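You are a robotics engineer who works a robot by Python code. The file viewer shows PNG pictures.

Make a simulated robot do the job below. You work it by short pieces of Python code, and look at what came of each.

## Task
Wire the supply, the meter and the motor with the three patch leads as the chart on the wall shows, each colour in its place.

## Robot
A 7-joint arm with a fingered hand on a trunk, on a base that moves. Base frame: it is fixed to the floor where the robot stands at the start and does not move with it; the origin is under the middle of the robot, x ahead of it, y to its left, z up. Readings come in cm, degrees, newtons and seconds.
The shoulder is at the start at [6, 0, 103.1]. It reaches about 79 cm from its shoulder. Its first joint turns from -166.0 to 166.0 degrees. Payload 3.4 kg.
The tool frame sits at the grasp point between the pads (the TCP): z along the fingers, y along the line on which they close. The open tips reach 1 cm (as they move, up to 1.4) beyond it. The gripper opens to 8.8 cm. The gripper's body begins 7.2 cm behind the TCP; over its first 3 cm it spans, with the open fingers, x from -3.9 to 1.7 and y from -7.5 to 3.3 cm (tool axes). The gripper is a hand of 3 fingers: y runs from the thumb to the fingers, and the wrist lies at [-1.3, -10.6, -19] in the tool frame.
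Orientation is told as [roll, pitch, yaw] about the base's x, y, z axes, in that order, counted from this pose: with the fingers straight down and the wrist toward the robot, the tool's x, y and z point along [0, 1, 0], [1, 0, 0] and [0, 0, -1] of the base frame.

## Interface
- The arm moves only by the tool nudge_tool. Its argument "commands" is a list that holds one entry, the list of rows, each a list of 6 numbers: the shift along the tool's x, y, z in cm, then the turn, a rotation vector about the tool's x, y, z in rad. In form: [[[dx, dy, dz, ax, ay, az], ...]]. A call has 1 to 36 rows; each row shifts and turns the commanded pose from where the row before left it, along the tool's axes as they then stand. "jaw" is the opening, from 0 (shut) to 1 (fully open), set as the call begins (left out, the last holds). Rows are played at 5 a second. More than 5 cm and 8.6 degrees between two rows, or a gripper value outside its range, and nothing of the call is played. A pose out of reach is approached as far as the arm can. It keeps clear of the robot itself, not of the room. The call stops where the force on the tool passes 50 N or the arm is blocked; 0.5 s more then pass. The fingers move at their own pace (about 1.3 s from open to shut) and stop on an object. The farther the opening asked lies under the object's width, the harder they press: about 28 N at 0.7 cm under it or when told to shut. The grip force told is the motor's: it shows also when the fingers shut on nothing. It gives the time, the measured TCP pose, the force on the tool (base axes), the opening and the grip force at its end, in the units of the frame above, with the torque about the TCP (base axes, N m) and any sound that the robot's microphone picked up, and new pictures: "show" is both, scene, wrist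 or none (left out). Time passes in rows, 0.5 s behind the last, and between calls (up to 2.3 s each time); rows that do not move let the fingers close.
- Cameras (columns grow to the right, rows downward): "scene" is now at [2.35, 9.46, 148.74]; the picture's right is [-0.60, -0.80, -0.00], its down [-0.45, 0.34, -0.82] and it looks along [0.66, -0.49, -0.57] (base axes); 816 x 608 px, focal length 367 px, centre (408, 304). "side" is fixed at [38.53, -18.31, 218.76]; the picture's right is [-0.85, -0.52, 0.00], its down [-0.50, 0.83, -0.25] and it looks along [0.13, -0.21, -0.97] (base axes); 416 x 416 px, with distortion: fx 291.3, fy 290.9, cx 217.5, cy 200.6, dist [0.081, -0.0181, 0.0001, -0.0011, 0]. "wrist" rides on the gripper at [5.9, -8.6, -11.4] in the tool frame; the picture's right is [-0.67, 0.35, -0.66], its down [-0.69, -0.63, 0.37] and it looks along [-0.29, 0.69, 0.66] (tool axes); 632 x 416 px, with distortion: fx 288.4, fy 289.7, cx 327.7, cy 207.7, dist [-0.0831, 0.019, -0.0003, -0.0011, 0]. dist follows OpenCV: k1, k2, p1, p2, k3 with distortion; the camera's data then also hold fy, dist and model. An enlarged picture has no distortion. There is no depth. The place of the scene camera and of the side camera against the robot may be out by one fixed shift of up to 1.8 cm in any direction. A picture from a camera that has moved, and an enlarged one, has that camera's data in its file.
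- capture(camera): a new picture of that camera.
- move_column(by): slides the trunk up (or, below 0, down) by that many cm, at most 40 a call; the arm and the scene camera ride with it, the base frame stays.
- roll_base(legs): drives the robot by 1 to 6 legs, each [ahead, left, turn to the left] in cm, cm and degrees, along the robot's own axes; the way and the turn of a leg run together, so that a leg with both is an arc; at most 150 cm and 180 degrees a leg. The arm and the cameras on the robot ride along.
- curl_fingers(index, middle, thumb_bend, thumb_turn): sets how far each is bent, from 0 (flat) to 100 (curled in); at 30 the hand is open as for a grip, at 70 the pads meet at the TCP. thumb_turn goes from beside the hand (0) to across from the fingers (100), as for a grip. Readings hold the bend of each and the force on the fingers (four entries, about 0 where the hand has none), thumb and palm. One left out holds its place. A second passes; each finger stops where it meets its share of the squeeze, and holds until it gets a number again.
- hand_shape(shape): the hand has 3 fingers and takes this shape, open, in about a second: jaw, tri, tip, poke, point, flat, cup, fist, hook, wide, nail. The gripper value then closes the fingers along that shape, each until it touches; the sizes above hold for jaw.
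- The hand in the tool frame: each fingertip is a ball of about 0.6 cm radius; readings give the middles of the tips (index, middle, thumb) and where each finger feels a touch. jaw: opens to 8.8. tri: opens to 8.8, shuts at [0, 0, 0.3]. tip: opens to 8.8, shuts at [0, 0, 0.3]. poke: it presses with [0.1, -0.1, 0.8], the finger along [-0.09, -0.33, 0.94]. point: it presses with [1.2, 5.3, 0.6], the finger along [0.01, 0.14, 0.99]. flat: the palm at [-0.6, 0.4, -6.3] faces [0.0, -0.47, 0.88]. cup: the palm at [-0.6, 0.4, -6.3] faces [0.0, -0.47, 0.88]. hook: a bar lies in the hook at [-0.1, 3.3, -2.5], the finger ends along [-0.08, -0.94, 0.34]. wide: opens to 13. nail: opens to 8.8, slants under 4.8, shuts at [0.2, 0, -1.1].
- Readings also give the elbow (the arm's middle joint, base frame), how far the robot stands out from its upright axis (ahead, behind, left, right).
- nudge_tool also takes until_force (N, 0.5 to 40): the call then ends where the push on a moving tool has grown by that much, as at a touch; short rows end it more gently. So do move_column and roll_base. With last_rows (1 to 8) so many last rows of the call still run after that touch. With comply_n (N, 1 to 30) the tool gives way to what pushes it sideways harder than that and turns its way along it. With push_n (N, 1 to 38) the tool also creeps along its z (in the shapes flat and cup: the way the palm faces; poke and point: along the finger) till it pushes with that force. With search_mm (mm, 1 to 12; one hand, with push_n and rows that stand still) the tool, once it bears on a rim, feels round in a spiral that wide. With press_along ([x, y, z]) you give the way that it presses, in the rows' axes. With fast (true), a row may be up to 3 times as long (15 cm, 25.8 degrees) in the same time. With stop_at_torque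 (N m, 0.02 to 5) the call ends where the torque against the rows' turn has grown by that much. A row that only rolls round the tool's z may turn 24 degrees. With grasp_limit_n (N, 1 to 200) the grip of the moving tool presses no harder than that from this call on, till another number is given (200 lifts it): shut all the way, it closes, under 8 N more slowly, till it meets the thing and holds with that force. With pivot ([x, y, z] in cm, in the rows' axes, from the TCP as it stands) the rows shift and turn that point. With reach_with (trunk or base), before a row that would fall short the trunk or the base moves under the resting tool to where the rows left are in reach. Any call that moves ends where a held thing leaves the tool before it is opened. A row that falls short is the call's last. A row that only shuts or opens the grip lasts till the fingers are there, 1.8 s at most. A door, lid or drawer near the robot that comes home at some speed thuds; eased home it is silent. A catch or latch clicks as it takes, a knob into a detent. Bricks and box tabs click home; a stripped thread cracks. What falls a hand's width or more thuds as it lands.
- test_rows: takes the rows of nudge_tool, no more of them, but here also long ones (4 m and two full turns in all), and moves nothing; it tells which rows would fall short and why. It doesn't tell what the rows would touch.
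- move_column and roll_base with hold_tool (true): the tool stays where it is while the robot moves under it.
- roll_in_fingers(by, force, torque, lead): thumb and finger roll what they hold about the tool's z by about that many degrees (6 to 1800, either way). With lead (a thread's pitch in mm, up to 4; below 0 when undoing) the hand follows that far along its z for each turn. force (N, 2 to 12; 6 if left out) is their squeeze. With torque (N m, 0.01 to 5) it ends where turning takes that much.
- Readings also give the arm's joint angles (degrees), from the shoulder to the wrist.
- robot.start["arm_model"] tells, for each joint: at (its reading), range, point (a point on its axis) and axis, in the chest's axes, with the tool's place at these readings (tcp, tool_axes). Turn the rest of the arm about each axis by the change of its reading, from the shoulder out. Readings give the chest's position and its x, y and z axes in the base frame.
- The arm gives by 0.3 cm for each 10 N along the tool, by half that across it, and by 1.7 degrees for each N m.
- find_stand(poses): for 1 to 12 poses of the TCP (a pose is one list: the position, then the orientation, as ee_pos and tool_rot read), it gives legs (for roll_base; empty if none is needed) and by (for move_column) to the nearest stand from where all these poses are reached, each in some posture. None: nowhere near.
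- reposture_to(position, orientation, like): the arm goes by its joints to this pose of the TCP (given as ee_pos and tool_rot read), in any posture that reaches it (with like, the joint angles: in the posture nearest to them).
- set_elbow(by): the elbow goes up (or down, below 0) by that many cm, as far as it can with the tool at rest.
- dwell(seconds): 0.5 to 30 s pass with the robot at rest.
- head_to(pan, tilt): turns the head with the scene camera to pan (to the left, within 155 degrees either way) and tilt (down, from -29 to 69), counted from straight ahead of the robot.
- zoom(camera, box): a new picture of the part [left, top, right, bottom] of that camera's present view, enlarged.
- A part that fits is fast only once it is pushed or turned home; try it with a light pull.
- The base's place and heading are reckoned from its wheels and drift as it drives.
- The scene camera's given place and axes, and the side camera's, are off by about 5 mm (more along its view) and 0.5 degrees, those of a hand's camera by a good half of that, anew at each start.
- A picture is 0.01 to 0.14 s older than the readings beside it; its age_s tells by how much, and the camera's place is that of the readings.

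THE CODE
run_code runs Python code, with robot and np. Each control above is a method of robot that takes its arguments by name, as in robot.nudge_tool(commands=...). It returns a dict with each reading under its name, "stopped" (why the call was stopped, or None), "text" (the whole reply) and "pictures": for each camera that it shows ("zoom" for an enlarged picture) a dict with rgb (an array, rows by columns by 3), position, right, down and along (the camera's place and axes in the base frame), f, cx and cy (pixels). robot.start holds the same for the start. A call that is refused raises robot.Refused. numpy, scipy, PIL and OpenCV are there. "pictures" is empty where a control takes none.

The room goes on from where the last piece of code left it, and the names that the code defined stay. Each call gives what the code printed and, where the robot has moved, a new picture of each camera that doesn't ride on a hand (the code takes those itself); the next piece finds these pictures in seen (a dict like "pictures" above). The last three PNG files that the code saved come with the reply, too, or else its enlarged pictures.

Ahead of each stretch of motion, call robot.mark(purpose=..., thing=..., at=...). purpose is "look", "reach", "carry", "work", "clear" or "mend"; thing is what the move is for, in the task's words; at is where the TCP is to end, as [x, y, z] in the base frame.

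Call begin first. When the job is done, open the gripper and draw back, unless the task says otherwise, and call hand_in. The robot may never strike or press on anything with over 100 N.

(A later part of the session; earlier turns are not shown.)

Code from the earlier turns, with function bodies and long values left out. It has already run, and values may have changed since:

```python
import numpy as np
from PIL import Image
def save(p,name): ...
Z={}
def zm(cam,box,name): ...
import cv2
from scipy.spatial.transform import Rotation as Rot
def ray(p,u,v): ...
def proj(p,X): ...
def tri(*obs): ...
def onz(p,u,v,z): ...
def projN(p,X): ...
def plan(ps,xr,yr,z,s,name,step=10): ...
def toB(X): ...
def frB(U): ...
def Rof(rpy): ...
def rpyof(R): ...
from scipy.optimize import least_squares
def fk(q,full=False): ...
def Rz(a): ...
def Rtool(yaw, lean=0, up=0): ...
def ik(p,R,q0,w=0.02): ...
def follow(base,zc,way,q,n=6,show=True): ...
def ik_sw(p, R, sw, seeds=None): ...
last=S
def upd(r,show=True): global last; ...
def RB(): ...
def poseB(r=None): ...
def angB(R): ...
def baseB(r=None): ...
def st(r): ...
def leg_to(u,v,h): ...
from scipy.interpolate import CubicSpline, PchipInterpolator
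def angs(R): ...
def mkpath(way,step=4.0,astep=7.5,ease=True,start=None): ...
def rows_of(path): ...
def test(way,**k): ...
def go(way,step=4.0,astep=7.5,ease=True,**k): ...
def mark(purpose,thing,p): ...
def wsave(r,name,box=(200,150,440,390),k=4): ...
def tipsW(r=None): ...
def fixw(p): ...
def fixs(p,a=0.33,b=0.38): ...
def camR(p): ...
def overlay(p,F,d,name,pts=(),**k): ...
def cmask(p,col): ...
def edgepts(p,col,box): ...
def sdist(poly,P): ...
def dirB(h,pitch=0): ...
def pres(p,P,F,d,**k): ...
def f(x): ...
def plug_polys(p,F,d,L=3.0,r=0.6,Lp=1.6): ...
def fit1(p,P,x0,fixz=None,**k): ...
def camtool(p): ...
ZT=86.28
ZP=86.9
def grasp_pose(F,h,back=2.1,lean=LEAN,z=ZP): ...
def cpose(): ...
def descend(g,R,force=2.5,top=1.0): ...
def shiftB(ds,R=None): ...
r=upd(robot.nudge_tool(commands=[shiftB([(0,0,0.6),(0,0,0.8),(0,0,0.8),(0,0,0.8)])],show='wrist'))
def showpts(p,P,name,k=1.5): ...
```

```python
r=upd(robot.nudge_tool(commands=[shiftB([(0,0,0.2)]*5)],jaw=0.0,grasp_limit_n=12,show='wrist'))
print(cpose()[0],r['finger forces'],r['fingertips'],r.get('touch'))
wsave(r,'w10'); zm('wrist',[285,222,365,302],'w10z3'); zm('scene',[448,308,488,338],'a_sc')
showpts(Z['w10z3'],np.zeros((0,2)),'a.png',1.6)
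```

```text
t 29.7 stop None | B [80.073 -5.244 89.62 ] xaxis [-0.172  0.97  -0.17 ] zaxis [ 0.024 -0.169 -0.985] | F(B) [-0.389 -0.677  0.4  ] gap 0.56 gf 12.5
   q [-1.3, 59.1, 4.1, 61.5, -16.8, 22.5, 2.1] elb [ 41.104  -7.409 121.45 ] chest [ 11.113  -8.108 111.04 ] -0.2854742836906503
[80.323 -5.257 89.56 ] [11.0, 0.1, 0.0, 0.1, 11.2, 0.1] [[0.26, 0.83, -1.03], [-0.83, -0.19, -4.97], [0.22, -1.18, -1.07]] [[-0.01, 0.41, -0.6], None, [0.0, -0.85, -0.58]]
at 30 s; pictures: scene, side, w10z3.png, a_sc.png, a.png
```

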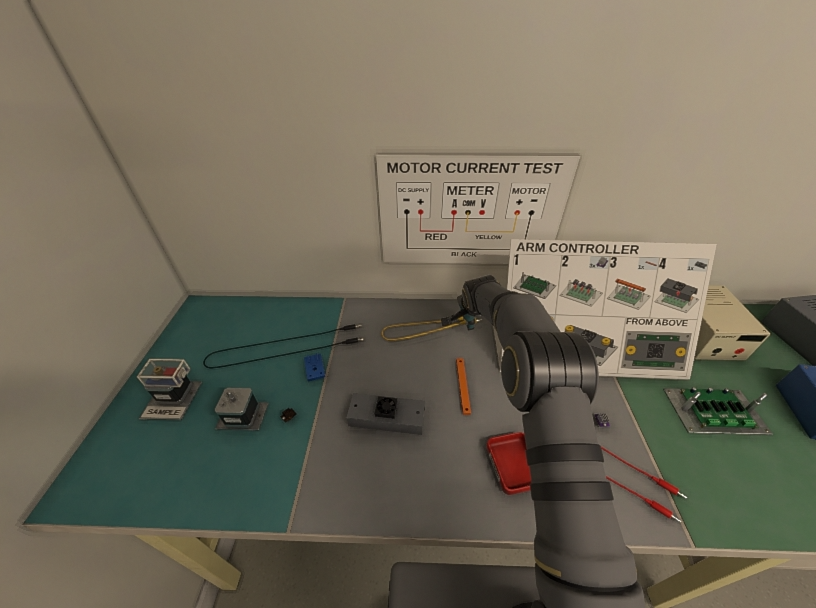

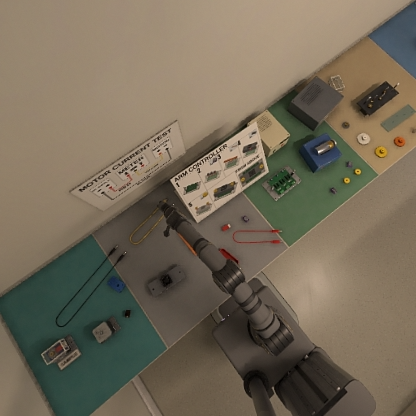

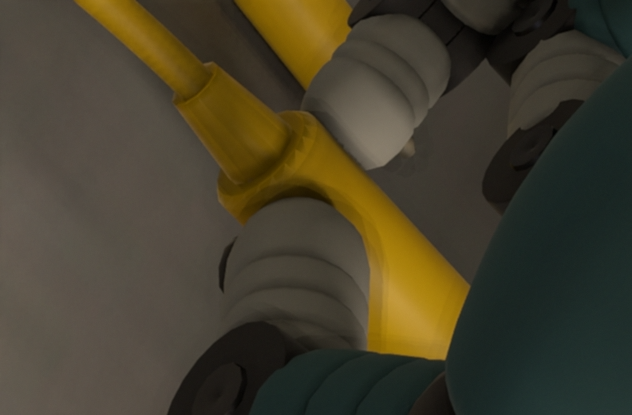

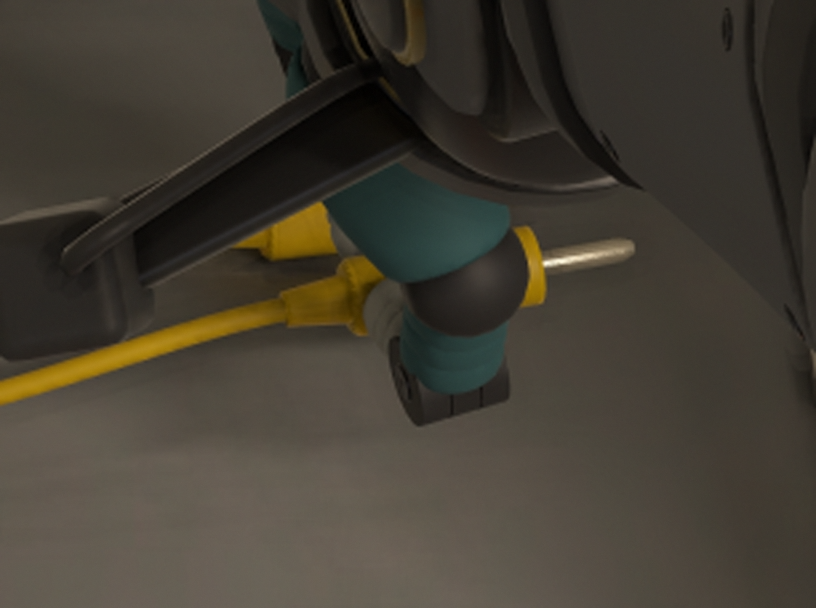

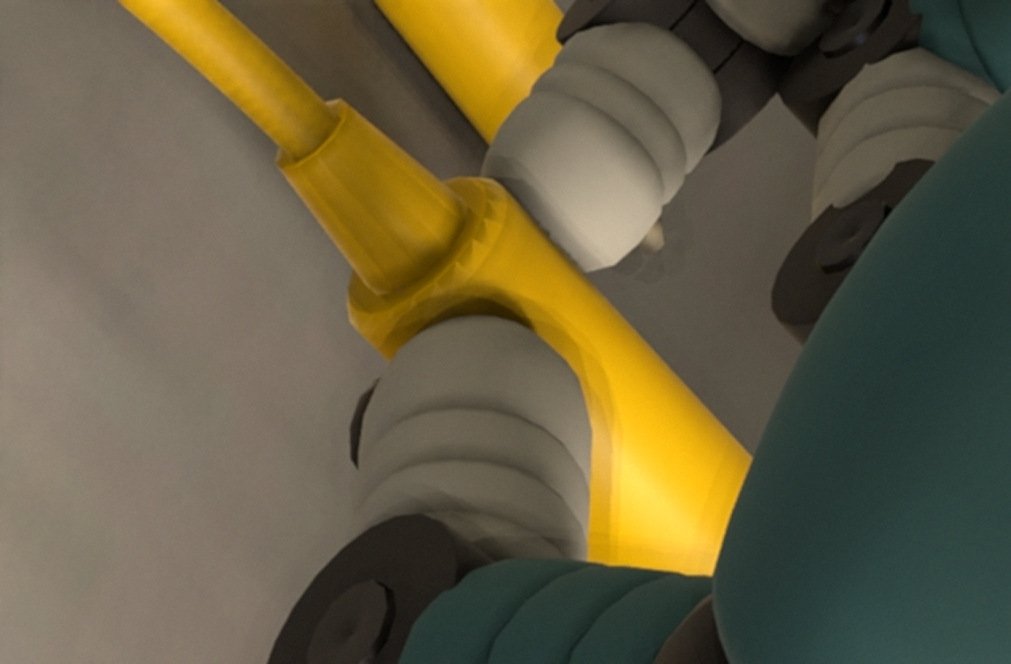

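```python
W=[((80.0,-4.5,95),(10.5,9,0)),((79.5,-1.5,110),(10.5,6,8)),((78,0,127),(11,4,27)),((76,1,138),(12,3,38))]
r=go(W,step=2.6,show='wrist'); wsave(r,'w11'); print(r['finger forces'],r.get('touch'))
zm('wrist',[285,222,365,302],'w11z3')
```

```text
t 34.4 stop None | B [ 75.647   1.072 138.06 ] xaxis [-0.174  0.984 -0.041] zaxis [ 0.619  0.077 -0.782] | F(B) [ 0.153  0.163 -1.   ] gap 0.5 gf 12.0
   q [3.4, 15.7, 14.6, 60.2, -4.0, 29.2, -2.5] elb [ 27.118  -8.34  135.21 ] chest [ 11.082  -8.109 111.04 ] -0.2854742836906503
   rows 21 target [ 76.   1. 138.] ang [11.901  3.    38.5  ]
[10.6, 0.0, 0.0, 0.0, 11.2, 0.1] [[0.13, 0.32, -0.74], None, [0.09, -0.69, -0.72]]
at 35 s; pictures: scene, side, w11.png, w11z3.png
```

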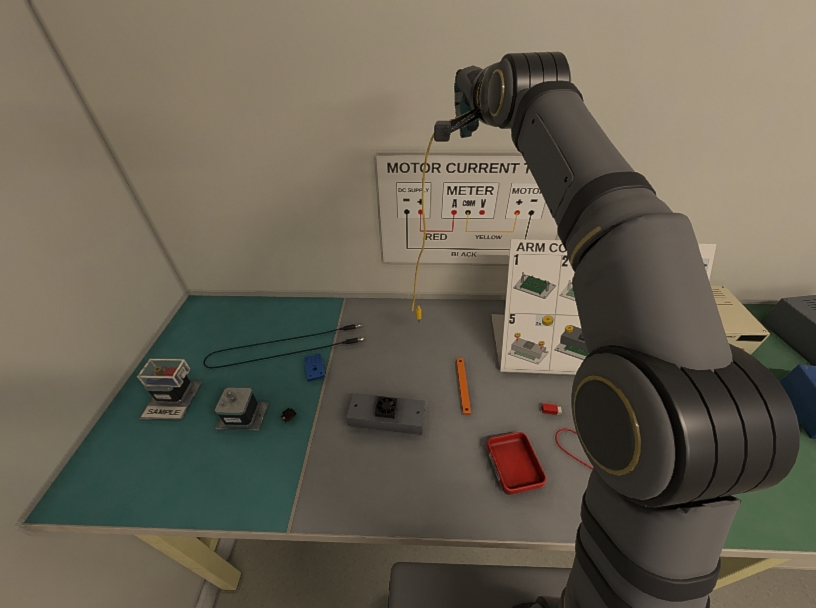

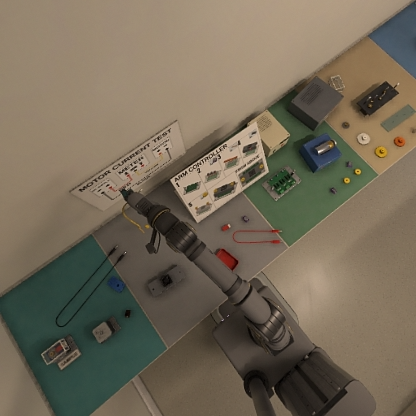

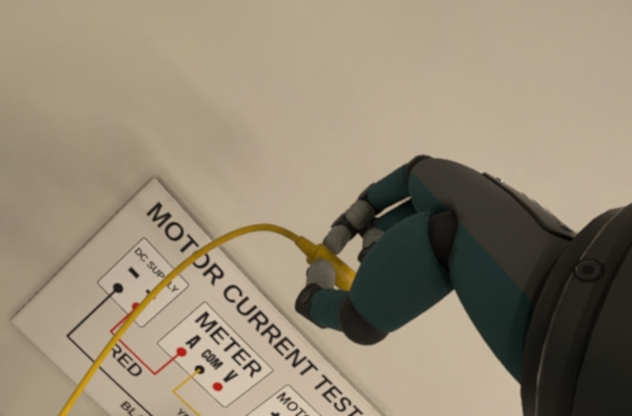

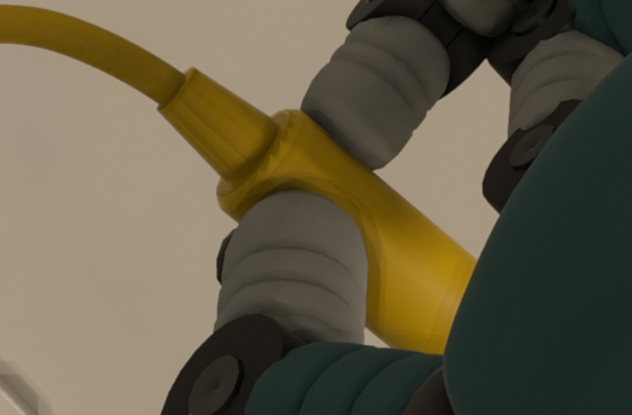

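```python
zm('scene',[330,220,510,355],'a_sc')
zm('side',[105,175,175,245],'a_sd')
zm('scene',[400,50,536,151],'b_sc2')
```

```text
at 38 s; pictures: a_sc.png, a_sd.png, b_sc2.png
```

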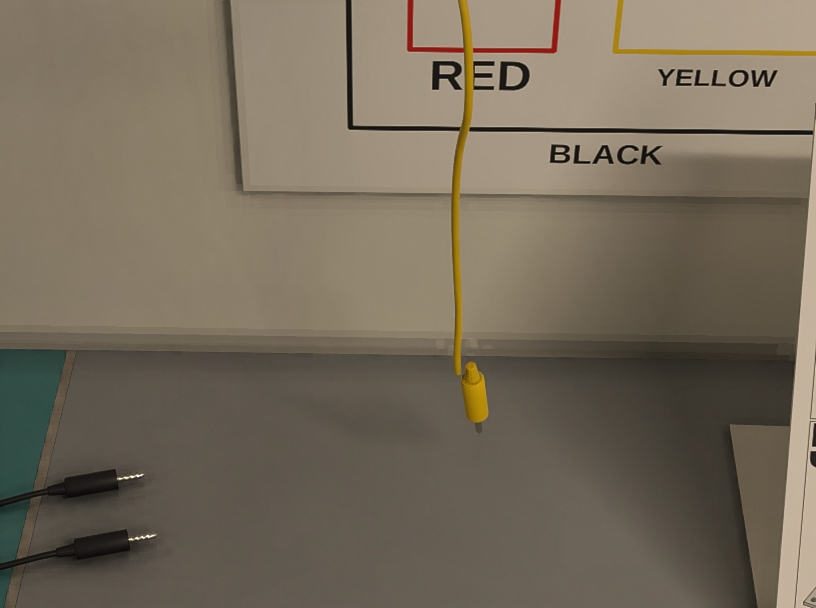

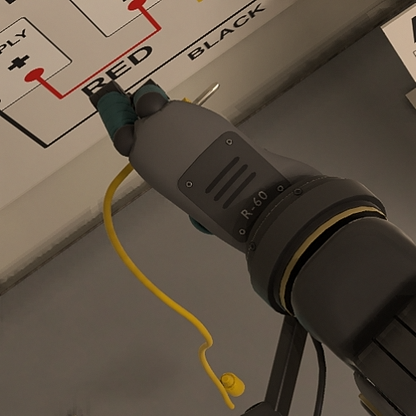

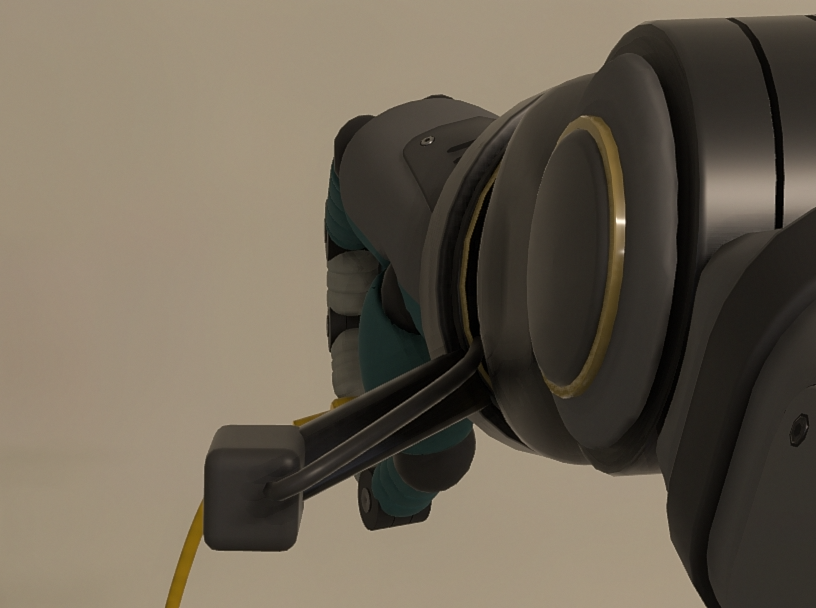

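```python
def shiftcam(p,s): p=dict(p); p['position']=p['position']+np.array(s,float); return p
SS=frB([0.6,-0.7,-1.8])
X,e=tri((shiftcam(Z['a_sc'],SS),471,364),(shiftcam(Z['a_sd'],SS),226,378)); print('relief end',toB(X),e)
X,e=tri((shiftcam(Z['a_sc'],SS),458,374),(shiftcam(Z['a_sd'],SS),233,408)); print('cable end',toB(X),e)
zm('scene',[400,290,440,330],'a_sc')
W=[((62,8,143),(25,3,38)),((46,17,143),(45,3,35))]
test(W,step=2.2)
q=follow((11.1,-8.1),111,[((76,1,138),(12,3,38))]+W,np.array(last['joint angles']))
```

```text
relief end [ 70.774   6.295 105.656] [2.69, 2.69]
cable end [ 68.655   6.916 106.919] [2.64, 2.64]
18 rows
every row is in reach
fingertips at the last pose, as now bent (base frame): [[49.1, 0.2, 144.3], [46.7, -1.8, 147.0], [47.6, -0.5, 143.3]]
[ 76.   1. 138.] [12.  3. 38.] err 0.00 q [ 4. 16. 15. 59. -4. 30. -3.] elb [ 28.  -8. 135.] wr [ 56.  -3. 146.]
[ 62.   8. 143.] [25.  3. 38.] err 0.00 q [  5.  -8.  17.  77.  18.  37. -18.] elb [ 17.  -7. 137.] wr [ 44.  -1. 151.]
[ 46.  17. 143.] [45.  3. 35.] err 0.00 q [ -7. -27.  15.  89.  31.  47. -25.] elb [  8.  -8. 136.] wr [ 32.   3. 153.]
at 41 s; pictures: scene, side, a_sc.png
```

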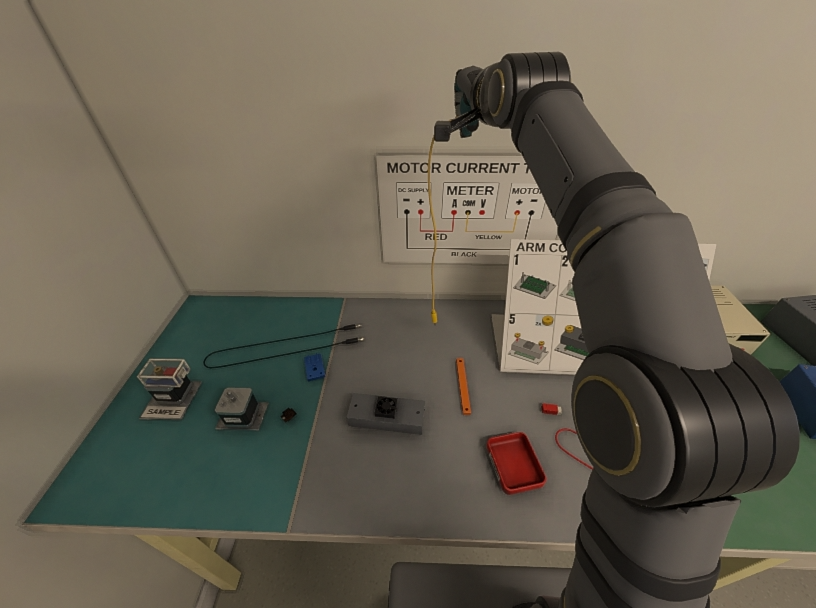

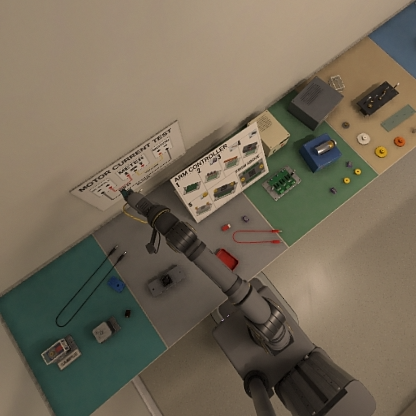

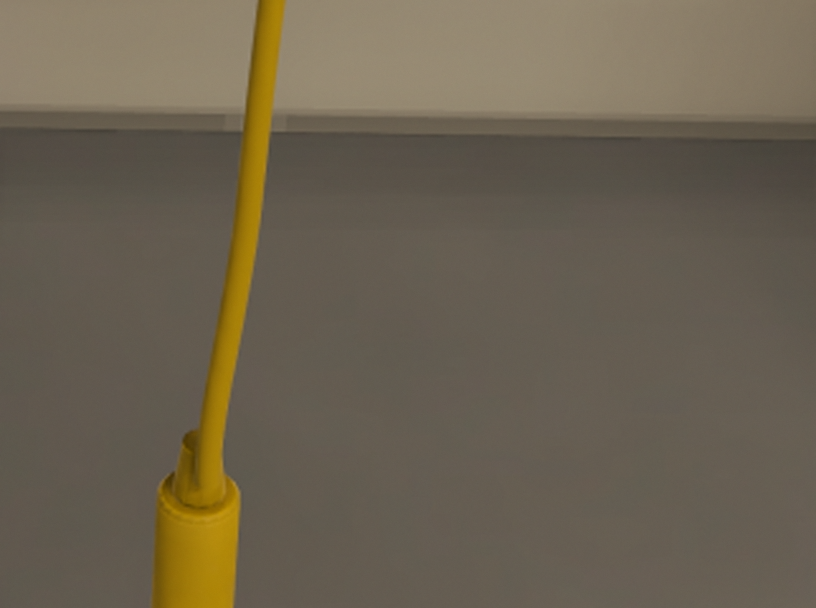

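```python
zm('wrist',[285,222,365,302],'w12z3')
a=Z['w10z3']['rgb'];b=Z['w11z3']['rgb'];c=Z['w12z3']['rgb']
Image.fromarray(np.dstack([a[...,0],b[...,0],c[...,0]])).save('a.png')
o,d=ray(fixs(seen['scene']),435,325); o=toB(o); d=toB(d); print(o+d*(76-o[0])/d[0])
p=Z['full2']
for px in [(648,595),(662,585),(690,567),(216,560),(240,572),(233,592)]: print(px,toB(onz(shiftcam(p,[0,0,-1]),*px,0)))
for px in [(290,533),(693,547),(30,525)]: print('edge',toB(onz(fixs(p),*px,ZT)))
```

```text
[76.     3.029 93.196]
(648, 595) [ 43.111 -71.492   0.   ]
(662, 585) [ 45.979 -77.48    0.   ]
(690, 567) [ 51.413 -89.745   0.   ]
(216, 560) [48.796 76.912  0.   ]
(240, 572) [45.563 67.127  0.   ]
(233, 592) [40.011 67.437  0.   ]
edge [33.786 27.677 86.28 ]
edge [ 33.632 -37.866  86.28 ]
edge [33.738 71.608 86.28 ]
at 43 s; pictures: w12z3.png, a.png
```

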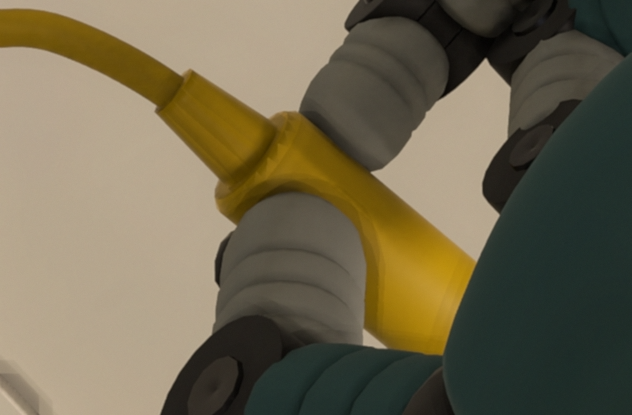

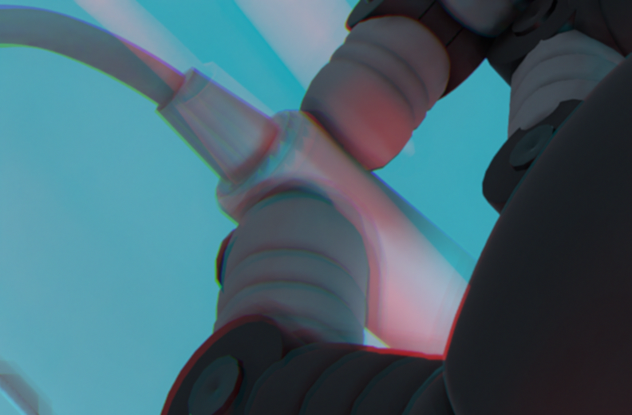

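```python
def mkpath(way,step=4.0,astep=7.5,ease=3,start=None):
    p0,Rs=start or cpose(); a0=angs(Rs)
    a0[0]+=360*np.round((way[0][1][0]-a0[0])/360)
    P=np.array([p0]+[w[0] for w in way],float); A=np.array([a0]+[w[1] for w in way],float)
    d=np.maximum(np.maximum(np.linalg.norm(np.diff(P,axis=0),axis=1)/step,np.linalg.norm(np.diff(A,axis=0),axis=1)/astep),1e-3)
    s=np.r_[0,np.cumsum(d)]; fp=PchipInterpolator(s,P); fa=PchipInterpolator(s,A)
    ss=np.linspace(0,s[-1],400); PP=fp(ss); RR=Rot.from_matrix([Rtool(*a) for a in fa(ss)])
    c=np.r_[0,np.cumsum(np.maximum(np.maximum(np.linalg.norm(np.diff(PP,axis=0),axis=1)/step,np.degrees((RR[:-1].inv()*RR[1:]).magnitude())/astep),1e-9))]
    L=c[-1]; e=ease if isinstance(ease,tuple) else (ease,ease); e=[3 if x is True else max(1,x) for x in e]
    for n in range(1,200):
        w=np.minimum(1,np.minimum((np.arange(n)+1)/e[0],(n-np.arange(n))/e[1]))
        if w.sum()>=L: break
    t=np.interp(np.cumsum(w)/w.sum()*L,c,ss)
    return [(p0,Rs)]+[(fp(x),Rtool(*fa(x))) for x in t]
mark('carry','yellow lead',(50.4,-46,141))
r=go([((62,11,141),(27,3,37)),((49,24,141),(45,3,35))],step=2.8,ease=6.5)
print(leg_to(12.2,-78,0))
r=upd(robot.roll_base(legs=[leg_to(12.2,-78,0)])); print(r['stands out'],r['finger forces'])
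```

```text
t 48.3 stop None | B [ 49.108  23.988 140.97 ] xaxis [-0.686  0.726 -0.046] zaxis [ 0.443  0.367 -0.818] | F(B) [-1.018  0.157 -0.7  ] gap 0.52 gf 11.8
   q [-5.5, -15.3, 28.7, 84.0, 18.5, 37.9, -13.4] elb [ 12.991  -6.784 136.85 ] chest [ 10.976  -8.169 111.04 ] -0.2854742836906503
   rows 19 target [ 49.  24. 141.] ang [45.201  3.2   35.   ]
[1.3978518141650207, -69.82750394607557, 0.2854742836906503]
t 52.1 stop None | B [ 50.16  -43.766 140.98 ] xaxis [-0.691  0.721 -0.046] zaxis [ 0.441  0.37  -0.818] | F(B) [ 0.351 -0.083  0.2  ] gap 0.52 gf 12.2
   q [-5.5, -15.3, 28.6, 84.0, 18.6, 37.9, -13.5] elb [ 14.298 -74.881 136.96 ] chest [ 12.175 -75.943 111.01 ] 0.0028849689324204064
[39.9, 27.6, 34.6, 27.5] [10.9, 0.0, 0.0, 0.1, 11.1, 0.1]
at 52 s; pictures: scene, side
```

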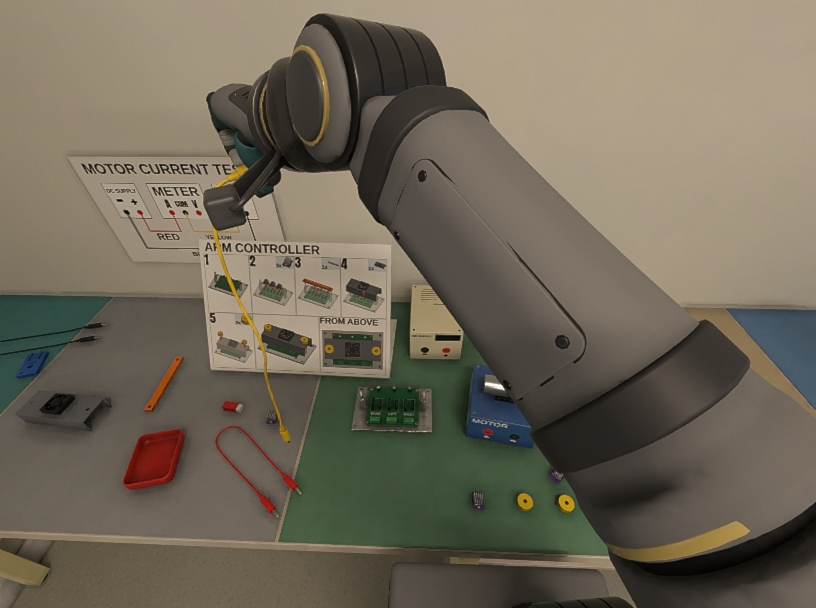

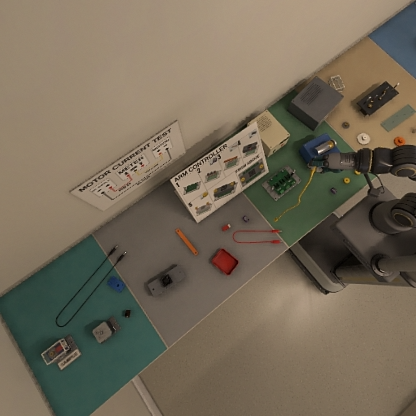

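```python
Z['full3']=seen['scene']
zm('scene',[440,380,576,481],'mot_sc3')
zm('scene',[345,320,481,421],'sup_sc3')
zm('side',[295,125,365,195],'mot_sd3')
```

```text
at 54 s; pictures: mot_sc3.png, sup_sc3.png, mot_sd3.png
```

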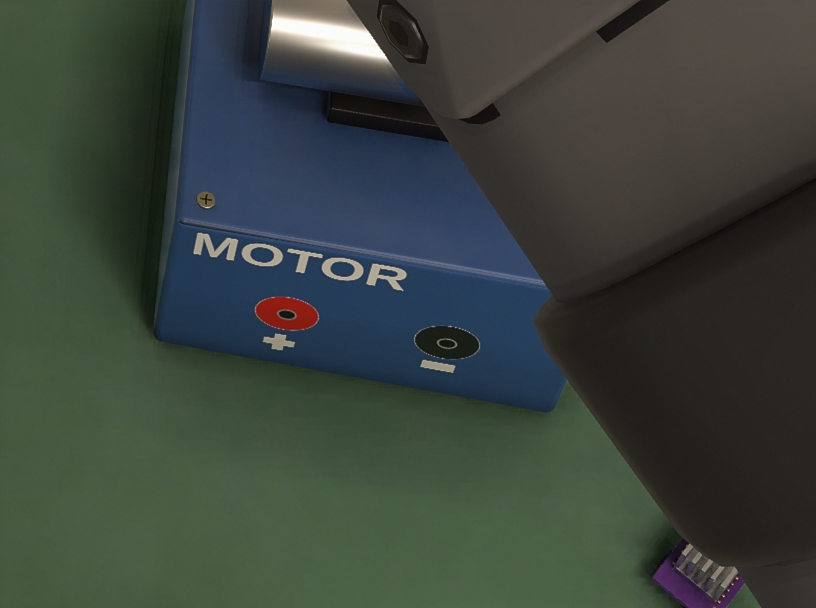

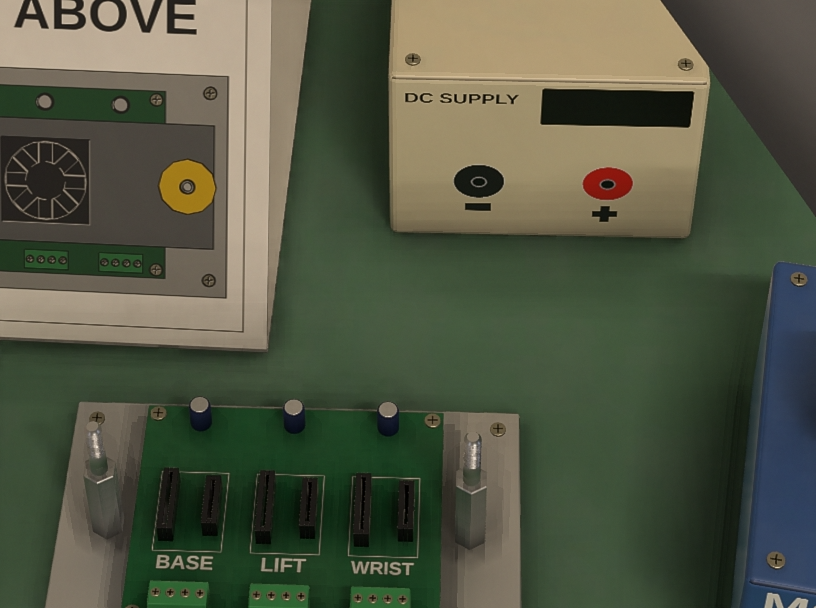

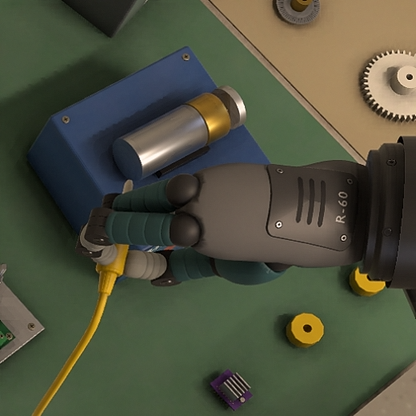

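```python
zm('scene',[190,150,290,225],'h_sc3')
zm('scene',[215,415,351,516],'red_sc3')
Z['fin_sc']=Z['fin_sc']
CAM={}  # picture -> (camera, stand)
for n in ['z1','red_sc','yb_sc','dev_sc','b_sc','fin_sc','st_sc']: CAM[n]=('scene',0)
for n in ['red_sd','y_sd','b_sd','dev_sd','fin_sd','st_sd','mot_sd3']: CAM[n]=('side',0)
for n in ['y_sc2','dev_sc2','red_sc2','full2']: CAM[n]=('scene',1)
for n in ['w1','w2','w1zz','w2zz','w3','w3zz','w6zz']: CAM[n]=('wrist',1)
CAM['w0']=('wrist',0)
for n in ['mot_sc3','sup_sc3','full3','red_sc3','h_sc3']: CAM[n]=('scene',2)
LM={
'supFL':[('dev_sc',132,214),('dev_sd',77,150),('dev_sc2',219,301),('sup_sc3',412,59)],
'supFR':[('dev_sc',314,183),('dev_sd',154,90),('dev_sc2',502,304),('sup_sc3',685,64)],
'sup-':[('dev_sc',161,319),('dev_sd',91,166),('dev_sc2',219,424),('sup_sc3',479,181.5)],
'sup+':[('dev_sc',249,302),('dev_sd',128,137),('dev_sc2',352,426),('sup_sc3',607.5,184)],
'motBL':[('dev_sc',498,291),('dev_sd',235,140),('dev_sc2',751,522),('sup_sc3',798.5,278),('mot_sd3',65.5,119.5)],
'motFL':[('dev_sc',659,432),('dev_sd',298,230),('sup_sc3',776,559),('mot_sc3',205.5,200)],
'mot+':[('dev_sd',311.5,242.5),('mot_sc3',287,314.5)],
'mot-':[('dev_sd',353,220),('mot_sc3',446.5,343.5)],
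'metBL':[('dev_sc',378,57),('dev_sc2',644,117)],
'red1tip':[('red_sc',692,323),('red_sd',325,161.5),('red_sc2',744,414)],
'red2tip':[('red_sc',688,420),('red_sd',328,217),('red_sc2',712,543),('w0',296,308.5)],
'y2tip':[('yb_sc',764,155),('y_sd',353,118),('y_sc2',635,294),('w1zz',245,320)],
'y1tip':[('yb_sc',729,111),('y_sd',309,79),('y_sc2',603,217),('w1zz',320,188),('w2zz',422,177)],
'b1tip':[('yb_sc',189,250),('b_sd',294,45)],
'b2tip':[('yb_sc',214,301),('b_sd',329,73)],
'orange':[('yb_sc',697,293),('y_sd',372,273),('y_sc2',510,488),('w1',120.5,343.5),('w2',77,383)],
'pcbFL':[('fin_sc',67,88),('red_sc',647,55),('red_sc2',762,43),('dev_sd',97,386)],
'pcbFR':[('fin_sc',364,22),('dev_sd',207,301),('dev_sc',425,592)],
'pcbBR':[('dev_sd',152,238),('sup_sc3',497.5,429),('dev_sc',289,474)],
}
ZFIX={k:ZP for k in ['red1tip','red2tip','y2tip','y1tip','b1tip','b2tip']}
t0,R0w=camtool(Z['w0']); tips0=t0+np.array([[0.5,4.9,0.2],[-0.9,5,0.3],[0,-5,0.1]])@R0w.T
t1,R1w=camtool(Z['w1']); tips1=t1+np.array([[0.48,1.9,0.28],[-0.88,1.9,0.28],[0.0,-1.93,0.3]])@R1w.T
KN=[('fin_sc',0,tips0[0],115,247,3),('fin_sc',0,tips0[2],503,477,4),('fin_sd',0,tips0[0],130,237,5),
    ('w1zz',1,tips1[0],407,103,2),('w1zz',1,tips1[1],461,156,2),('w0',0,tips0[0],338,204,1.5),('w0',0,tips0[2],268,358,3)]
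STC={0:np.zeros(3),1:frB([11,-8,0]),2:frB([12.2,-76,0])}
def Est(x,k):
    if k==0: return np.eye(3),np.zeros(3)
    e=x[21+3*(k-1):24+3*(k-1)]; R=Rz(e[2]); return R,STC[k]-R@STC[k]+np.array([e[0],e[1],0])
def corr(p,cam,k,x):
    o={'scene':3,'side':9,'wrist':15}[cam]; Rc=camR(p)
    pos=p['position']+Rc@x[o:o+3]+(x[:3] if cam!='wrist' else 0); Rc=Rc@Rot.from_rotvec(np.radians(x[o+3:o+6])).as_matrix()
    if cam!='side':
        R,t=Est(x,k); pos=R@pos+t; Rc=R@Rc
    q=dict(p); q['position']=pos; q['right'],q['down'],q['along']=Rc.T; return q
def runBA():
    global XB,PW
    ns=len(STC)-1; nc=21+3*ns; names=list(LM)
    sig=np.r_[[1.0]*3,0.35,0.35,0.6,[0.35]*3,0.35,0.35,0.6,[0.35]*3,0.2,0.2,0.3,[0.2]*3,[0.4,0.4,0.3]+[1.0,1.5,0.7]*(ns-1)]
    x0=np.r_[np.zeros(nc),np.concatenate([tri(*LM[k])[0] for k in names])]
    def f(x,rep=False):
        cams={n:corr(Z[n],c,k,x) for n,(c,k) in CAM.items() if n in Z}; out=[x[:nc]/sig]
        for i,k in enumerate(names):
            X=x[nc+3*i:nc+3*i+3]; e=[(proj(cams[n],X)-[u,v])/(1.3 if CAM[n][0]!='wrist' else 1.0+Z[n]['f']/600) for n,u,v in LM[k]]; out+=e
            if rep: print(k,toB(X),np.round([np.linalg.norm(a) for a in e],1))
            if k in ZFIX: out.append([(X[2]-ZFIX[k])/0.06])
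        for n,k,X,u,v,s in KN:
            R,t=Est(x,k); e=(proj(cams[n],R@X+t)-[u,v])/s; out.append(e)
            if rep: print(n,e)
        return np.concatenate(out)
    s=least_squares(f,x0,loss='soft_l1',f_scale=1.5); XB=s.x; f(s.x,True)
    print('shift',XB[:3],'scene',XB[3:9],'side',XB[9:15],'wrist',XB[15:21],'odo',XB[21:nc])
    PW={k:s.x[nc+3*i:nc+3*i+3] for i,k in enumerate(names)}
runBA()
```

```text
supFL [ 73.008 -59.079  95.646] [0.4 1.1 0.4 0.3]
supFR [ 73.011 -69.276  95.638] [0.5 0.3 0.5 0.2]
sup- [ 72.121 -61.708  89.791] [0.3 0.9 0.3 0.3]
sup+ [ 72.109 -66.7    89.81 ] [0.5 0.2 0.2 0.3]
motBL [ 64.305 -72.736  94.05 ] [0.3 0.6 0.4 0.5 0.5]
motFL [ 53.299 -70.837  94.046] [0.2 2.1 0.3 0.6]
mot+ [ 51.991 -73.785  89.509] [0.8 0.2]
mot- [ 51.102 -78.679  89.587] [0.4 0.1]
metBL [ 84.356 -82.924  95.011] [0.5 0.3]
red1tip [ 40.845 -39.955  86.889] [0.5 0.4 0.4]
red2tip [ 37.022 -36.952  86.909] [0.4 0.4 0.4 1.2]
y2tip [80.94  -9.062 86.905] [0.4 0.6 0.4 0.5]
y1tip [85.681 -8.184 86.905] [0.3 0.3 0.6 0.8 0.7]
b1tip [81.739 21.88  86.889] [0.3 0.4]
b2tip [77.042 20.637 86.902] [0.1 0.2]
orange [70.252 -2.894 86.98 ] [1.1 0.7 0.7 1.3 0.9]
pcbFL [ 54.197 -47.677  86.757] [0.3 0.2 0.5 1. ]
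pcbFR [ 54.063 -62.402  86.814] [0.3 0.5 0.5]
pcbBR [ 62.733 -62.446  86.939] [0.3 0.1 0.1]
fin_sc [ 0.004 -0.223]
fin_sc [0.004 0.124]
fin_sd [ 1.252 -0.006]
w1zz [-0.005  0.498]
w1zz [-0.563 -0.278]
w0 [ 0.267 -0.854]
w0 [ 1.293 -0.725]
shift [-0.081 -0.706 -0.163] scene [ 0.041  0.054 -0.223 -0.155 -0.338  0.494] side [ 0.019 -0.106  0.1    0.22  -0.169  0.097] wrist [-0.108 -0.138 -0.015  0.108  0.022 -0.006] odo [-0.036  0.03  -0.007 -0.058  0.389  0.048]
at 54 s; pictures: h_sc3.png, red_sc3.png
```

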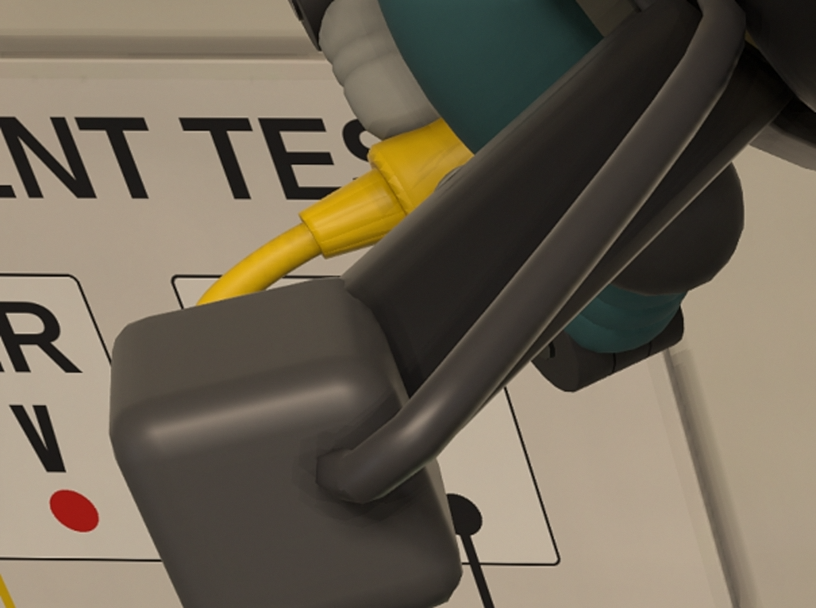

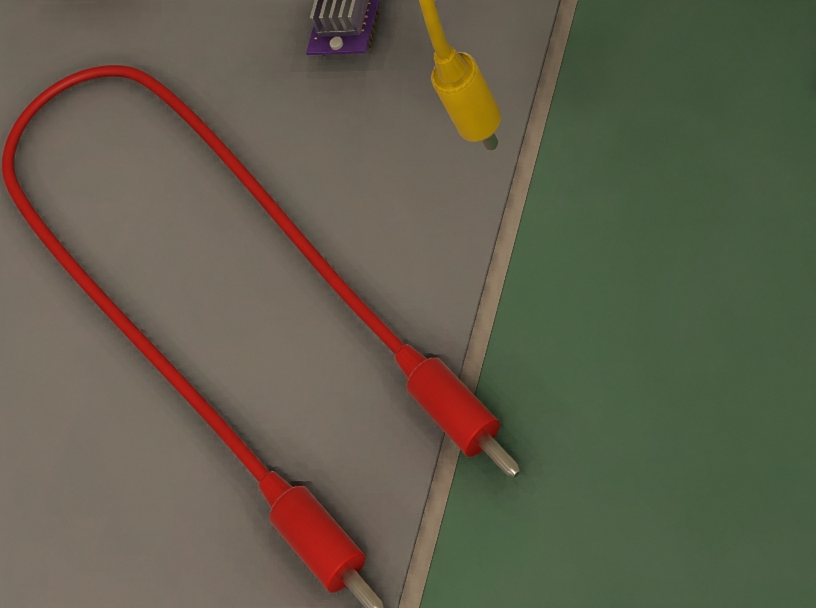

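```python
STAND=2
def cam(p,kind=None):
    # corrected camera in the robot's present reading frame
    if isinstance(p,str): p=Z[p]
    q=corr(p,kind,STAND,XB); R,t=Est(XB,STAND)
    q['position']=R.T@(q['position']-t)
    for k in ('right','down','along'): q[k]=R.T@q[k]
    return q
def rd(X):
    R,t=Est(XB,STAND); return toB(R.T@(np.array(X)-t))
def toolpose():
    w=robot.capture(camera='wrist')['pictures']['wrist']; t,R=camtool(w)
    t2,R2=np.array(last['ee_pos']),Rof(last['tool_rot'])
    c=np.array(last['chest position']); A=np.array(last['chest axes']).T; a,B=fk(np.array(last['joint angles']))
    return (t+t2)/2,Rot.from_matrix([R,R2]).mean().as_matrix(),(t,R)
def cpose():
    t,R,_=toolpose(); return toB(t),RB().T@R
def wcam_tool(p):
    # corrected wrist camera expressed in the tool frame
    q=corr(p,'wrist',0,XB); t,R=camtool(p)
    q['position']=R.T@(q['position']-t)
    for k in ('right','down','along'): q[k]=R.T@q[k]
    return q
def in_tool(q,t,R):
    q=dict(q); q['position']=R.T@(q['position']-t)
    for k in ('right','down','along'): q[k]=R.T@q[k]
    return q
def dtool(yaw,pitch): return np.array([-np.cos(np.radians(yaw))*np.cos(np.radians(pitch)),np.sin(np.radians(yaw))*np.cos(np.radians(pitch)),-np.sin(np.radians(pitch))])
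zm('wrist',[285,222,365,302],'w13z3'); zm('side',[303,150,333,180],'h_sd3')
showpts(Z['h_sd3'],np.zeros((0,2)),'a.png',2)
showpts(Z['w13z3'],edgepts(Z['w13z3'],'y',(0,0,632,415)),'b.png',1.5)
```

```text
at 54 s; pictures: h_sd3.png, a.png, b.png
```

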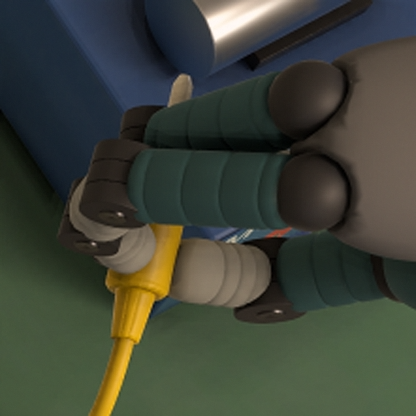

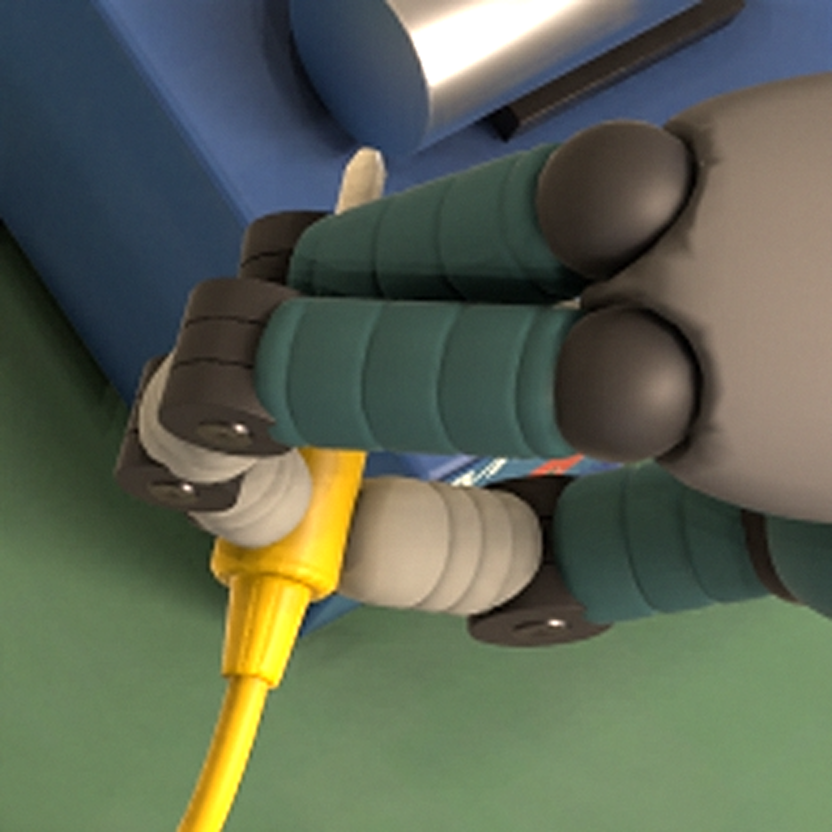

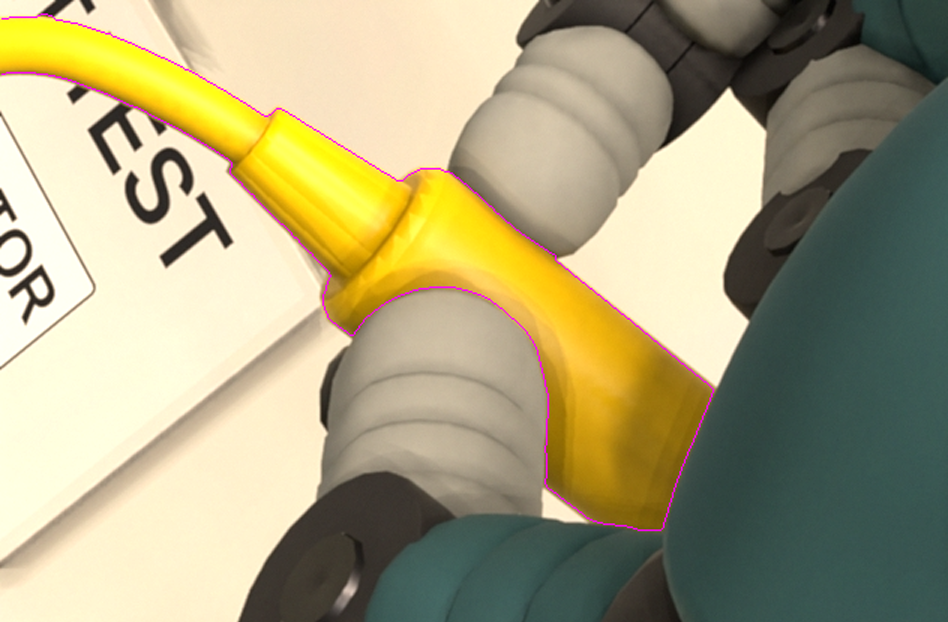

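```python
LB,LR,LPIN,RB_=3.0,1.0,1.6,0.62
def inpoly(P,poly): return np.array([cv2.pointPolygonTest(np.array(poly,np.float32),(float(a),float(b)),False)>=0 for a,b in P])
def wrist_edges(p,col):
    # outline points of the held plug in the standard wrist enlargement, without the finger outlines
    P=edgepts(p,col,(0,0,632,415)); im=p['rgb'].astype(float)
    return P
def fit_hand(views,x0=(-2.0,-0.2,-0.7,0,0),show=True):
    # views: (camera in tool frame, edge points or None, [(s along axis from front face,u,v)], sigma of 2D offset)
    def f(x):
        F=x[:3]; d=dtool(x[3],x[4]); out=[]
        for i,(q,P,K,sg) in enumerate(views):
            o=x[5+2*i:7+2*i]; Fi=F+o[0]*q['right']+o[1]*q['down']; out.append(o/sg)
            if P is not None and len(P): out.append(pres(q,P,Fi,d,L=LB,r=RB_)/1.5*np.sqrt(12/len(P)))
            for s,u,v in K: out.append((proj(q,Fi+s*d)-[u,v])/2.0)
        return np.concatenate(out)
    s=least_squares(f,np.r_[x0,[0.001]*(2*len(views))],loss='soft_l1',x_scale=[1,1,1,10,10]+[1]*(2*len(views))); x=s.x
    sd=np.sqrt(np.diag(np.linalg.inv(s.jac.T@s.jac)))
    F=x[:3]; d=dtool(x[3],x[4]); print('front',F,'yaw,pitch',x[3:5],'tip',F+LPIN*d,'offs',x[5:],'sd',sd[:5],'cost',s.cost)
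    if show:
        ims=[]
        for i,(q,P,K,sg) in enumerate(views):
            o=x[5+2*i:7+2*i]; im=overlay(q,F+o[0]*q['right']+o[1]*q['down'],d,None,L=LB,r=RB_)
            if P is not None:
                for a in P.astype(int): im[a[1],a[0]]=(255,0,255)
            ims.append(cv2.resize(im,(int(im.shape[1]*416/im.shape[0]),416)))
        Image.fromarray(np.hstack(ims)).save('fit.png')
    return F,d
t,Rt,_=toolpose()
P=edgepts(Z['w13z3'],'y',(0,0,632,415))
P=P[inpoly(P,[(175,60),(310,100),(300,125),(230,225),(205,215),(145,110)])|inpoly(P,[(375,160),(480,250),(470,265),(370,185)])|inpoly(P,[(366,320),(392,340),(388,352),(362,332)])]
views=[(wcam_tool(Z['w13z3']),P,[],0.03),(in_tool(cam('h_sd3','side'),t,Rt),None,[(LPIN,184,75),(-LB-LR,124.5,340),(-LB,137,288)],0.3),(in_tool(cam('h_sc3','scene'),t,Rt),edgepts(Z['h_sc3'],'y',(300,130,385,258)),[(-LB-LR,314,234)],0.2)]
Fh,dh=fit_hand(views)
```

```text
front [-2.084 -0.13  -1.033] yaw,pitch [-1.441  9.243] tip [-3.663 -0.17  -1.29 ] offs [ 0.    -0.002  0.091 -0.067  0.057  0.087] sd [0.05  0.081 0.098 0.393 0.503] cost 23.012484664046614
at 54 s; pictures: fit.png
```

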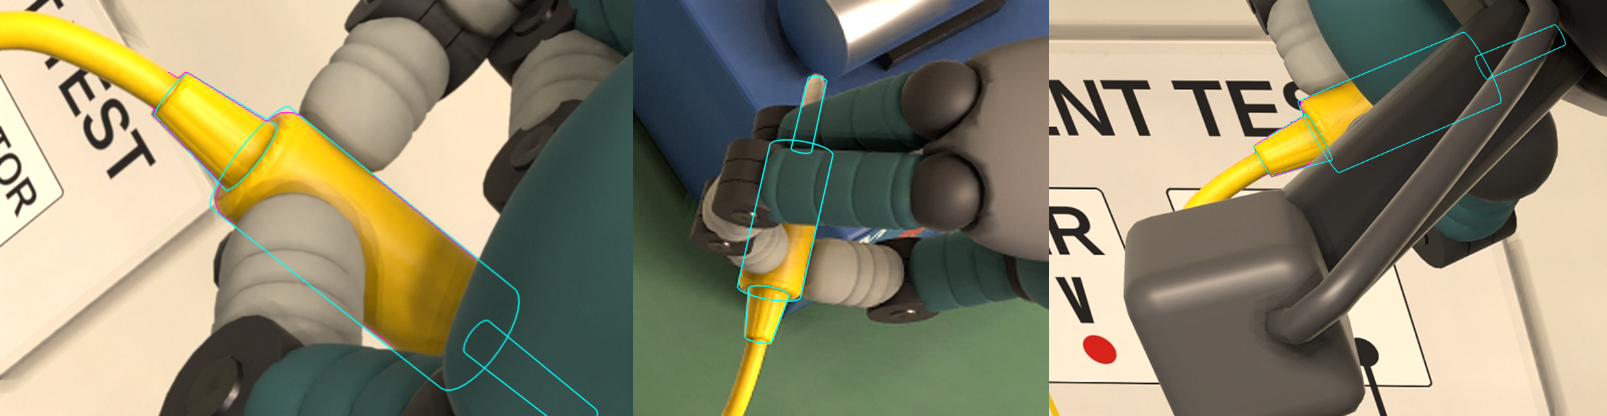

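```python
zm('side',[255,185,315,245],'a_sd')
zm('scene',[450,440,586,541],'small_sc3')
print('hang tip',[toB(onz(cam('red_sc3','scene'),491,147,z)) for z in (94,96,98)])
print('sockets',{k:rd(PW[k]) for k in ('mot+','mot-','sup+','sup-','red1tip','pcbFL')})
c3=cam('full3','scene')
for n,px,z in [('purple1',(478,500),87.3),('nut1',(525,502),87),('nut2',(566,503),87),('purple2',(555,474),87.3),('purple3',(271,417),87.3)]: print(n,toB(onz(c3,*px,z)))
cm=cam('mot_sc3','scene'); a,b=toB(onz(cm,160,338,ZT)),toB(onz(cm,553,410,ZT)); print(a,b,np.degrees(np.arctan2(*(a-b)[1::-1]))-90)
a,b=toB(onz(cm,183,221,94.0)),toB(onz(cm,545,285,94.0)); print(a,b,np.degrees(np.arctan2(*(a-b)[1::-1]))-90)
```

```text
hang tip [array([ 47.468, -39.305,  94.   ]), array([ 46.443, -40.   ,  96.   ]), array([ 45.417, -40.695,  98.   ])]
sockets {'mot+': array([ 52.183, -74.162,  89.509]), 'mot-': array([ 51.289, -79.056,  89.587]), 'sup+': array([ 72.306, -67.094,  89.81 ]), 'sup-': array([ 72.322, -62.102,  89.791]), 'red1tip': array([ 41.064, -40.323,  86.889]), 'pcbFL': array([ 54.409, -48.056,  86.757])}
purple1 [ 40.693 -71.304  87.3  ]
nut1 [ 40.708 -79.437  87.   ]
nut2 [ 40.747 -86.46   87.   ]
purple2 [ 45.536 -85.758  87.3  ]
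purple3 [ 55.6   -30.375  87.3  ]
[ 53.009 -70.505  86.28 ] [ 50.855 -83.013  86.28 ] -9.771466222714466
[ 52.754 -70.438  94.   ] [ 50.889 -81.116  94.   ] -9.905035184918049
at 54 s; pictures: a_sd.png, small_sc3.png
```

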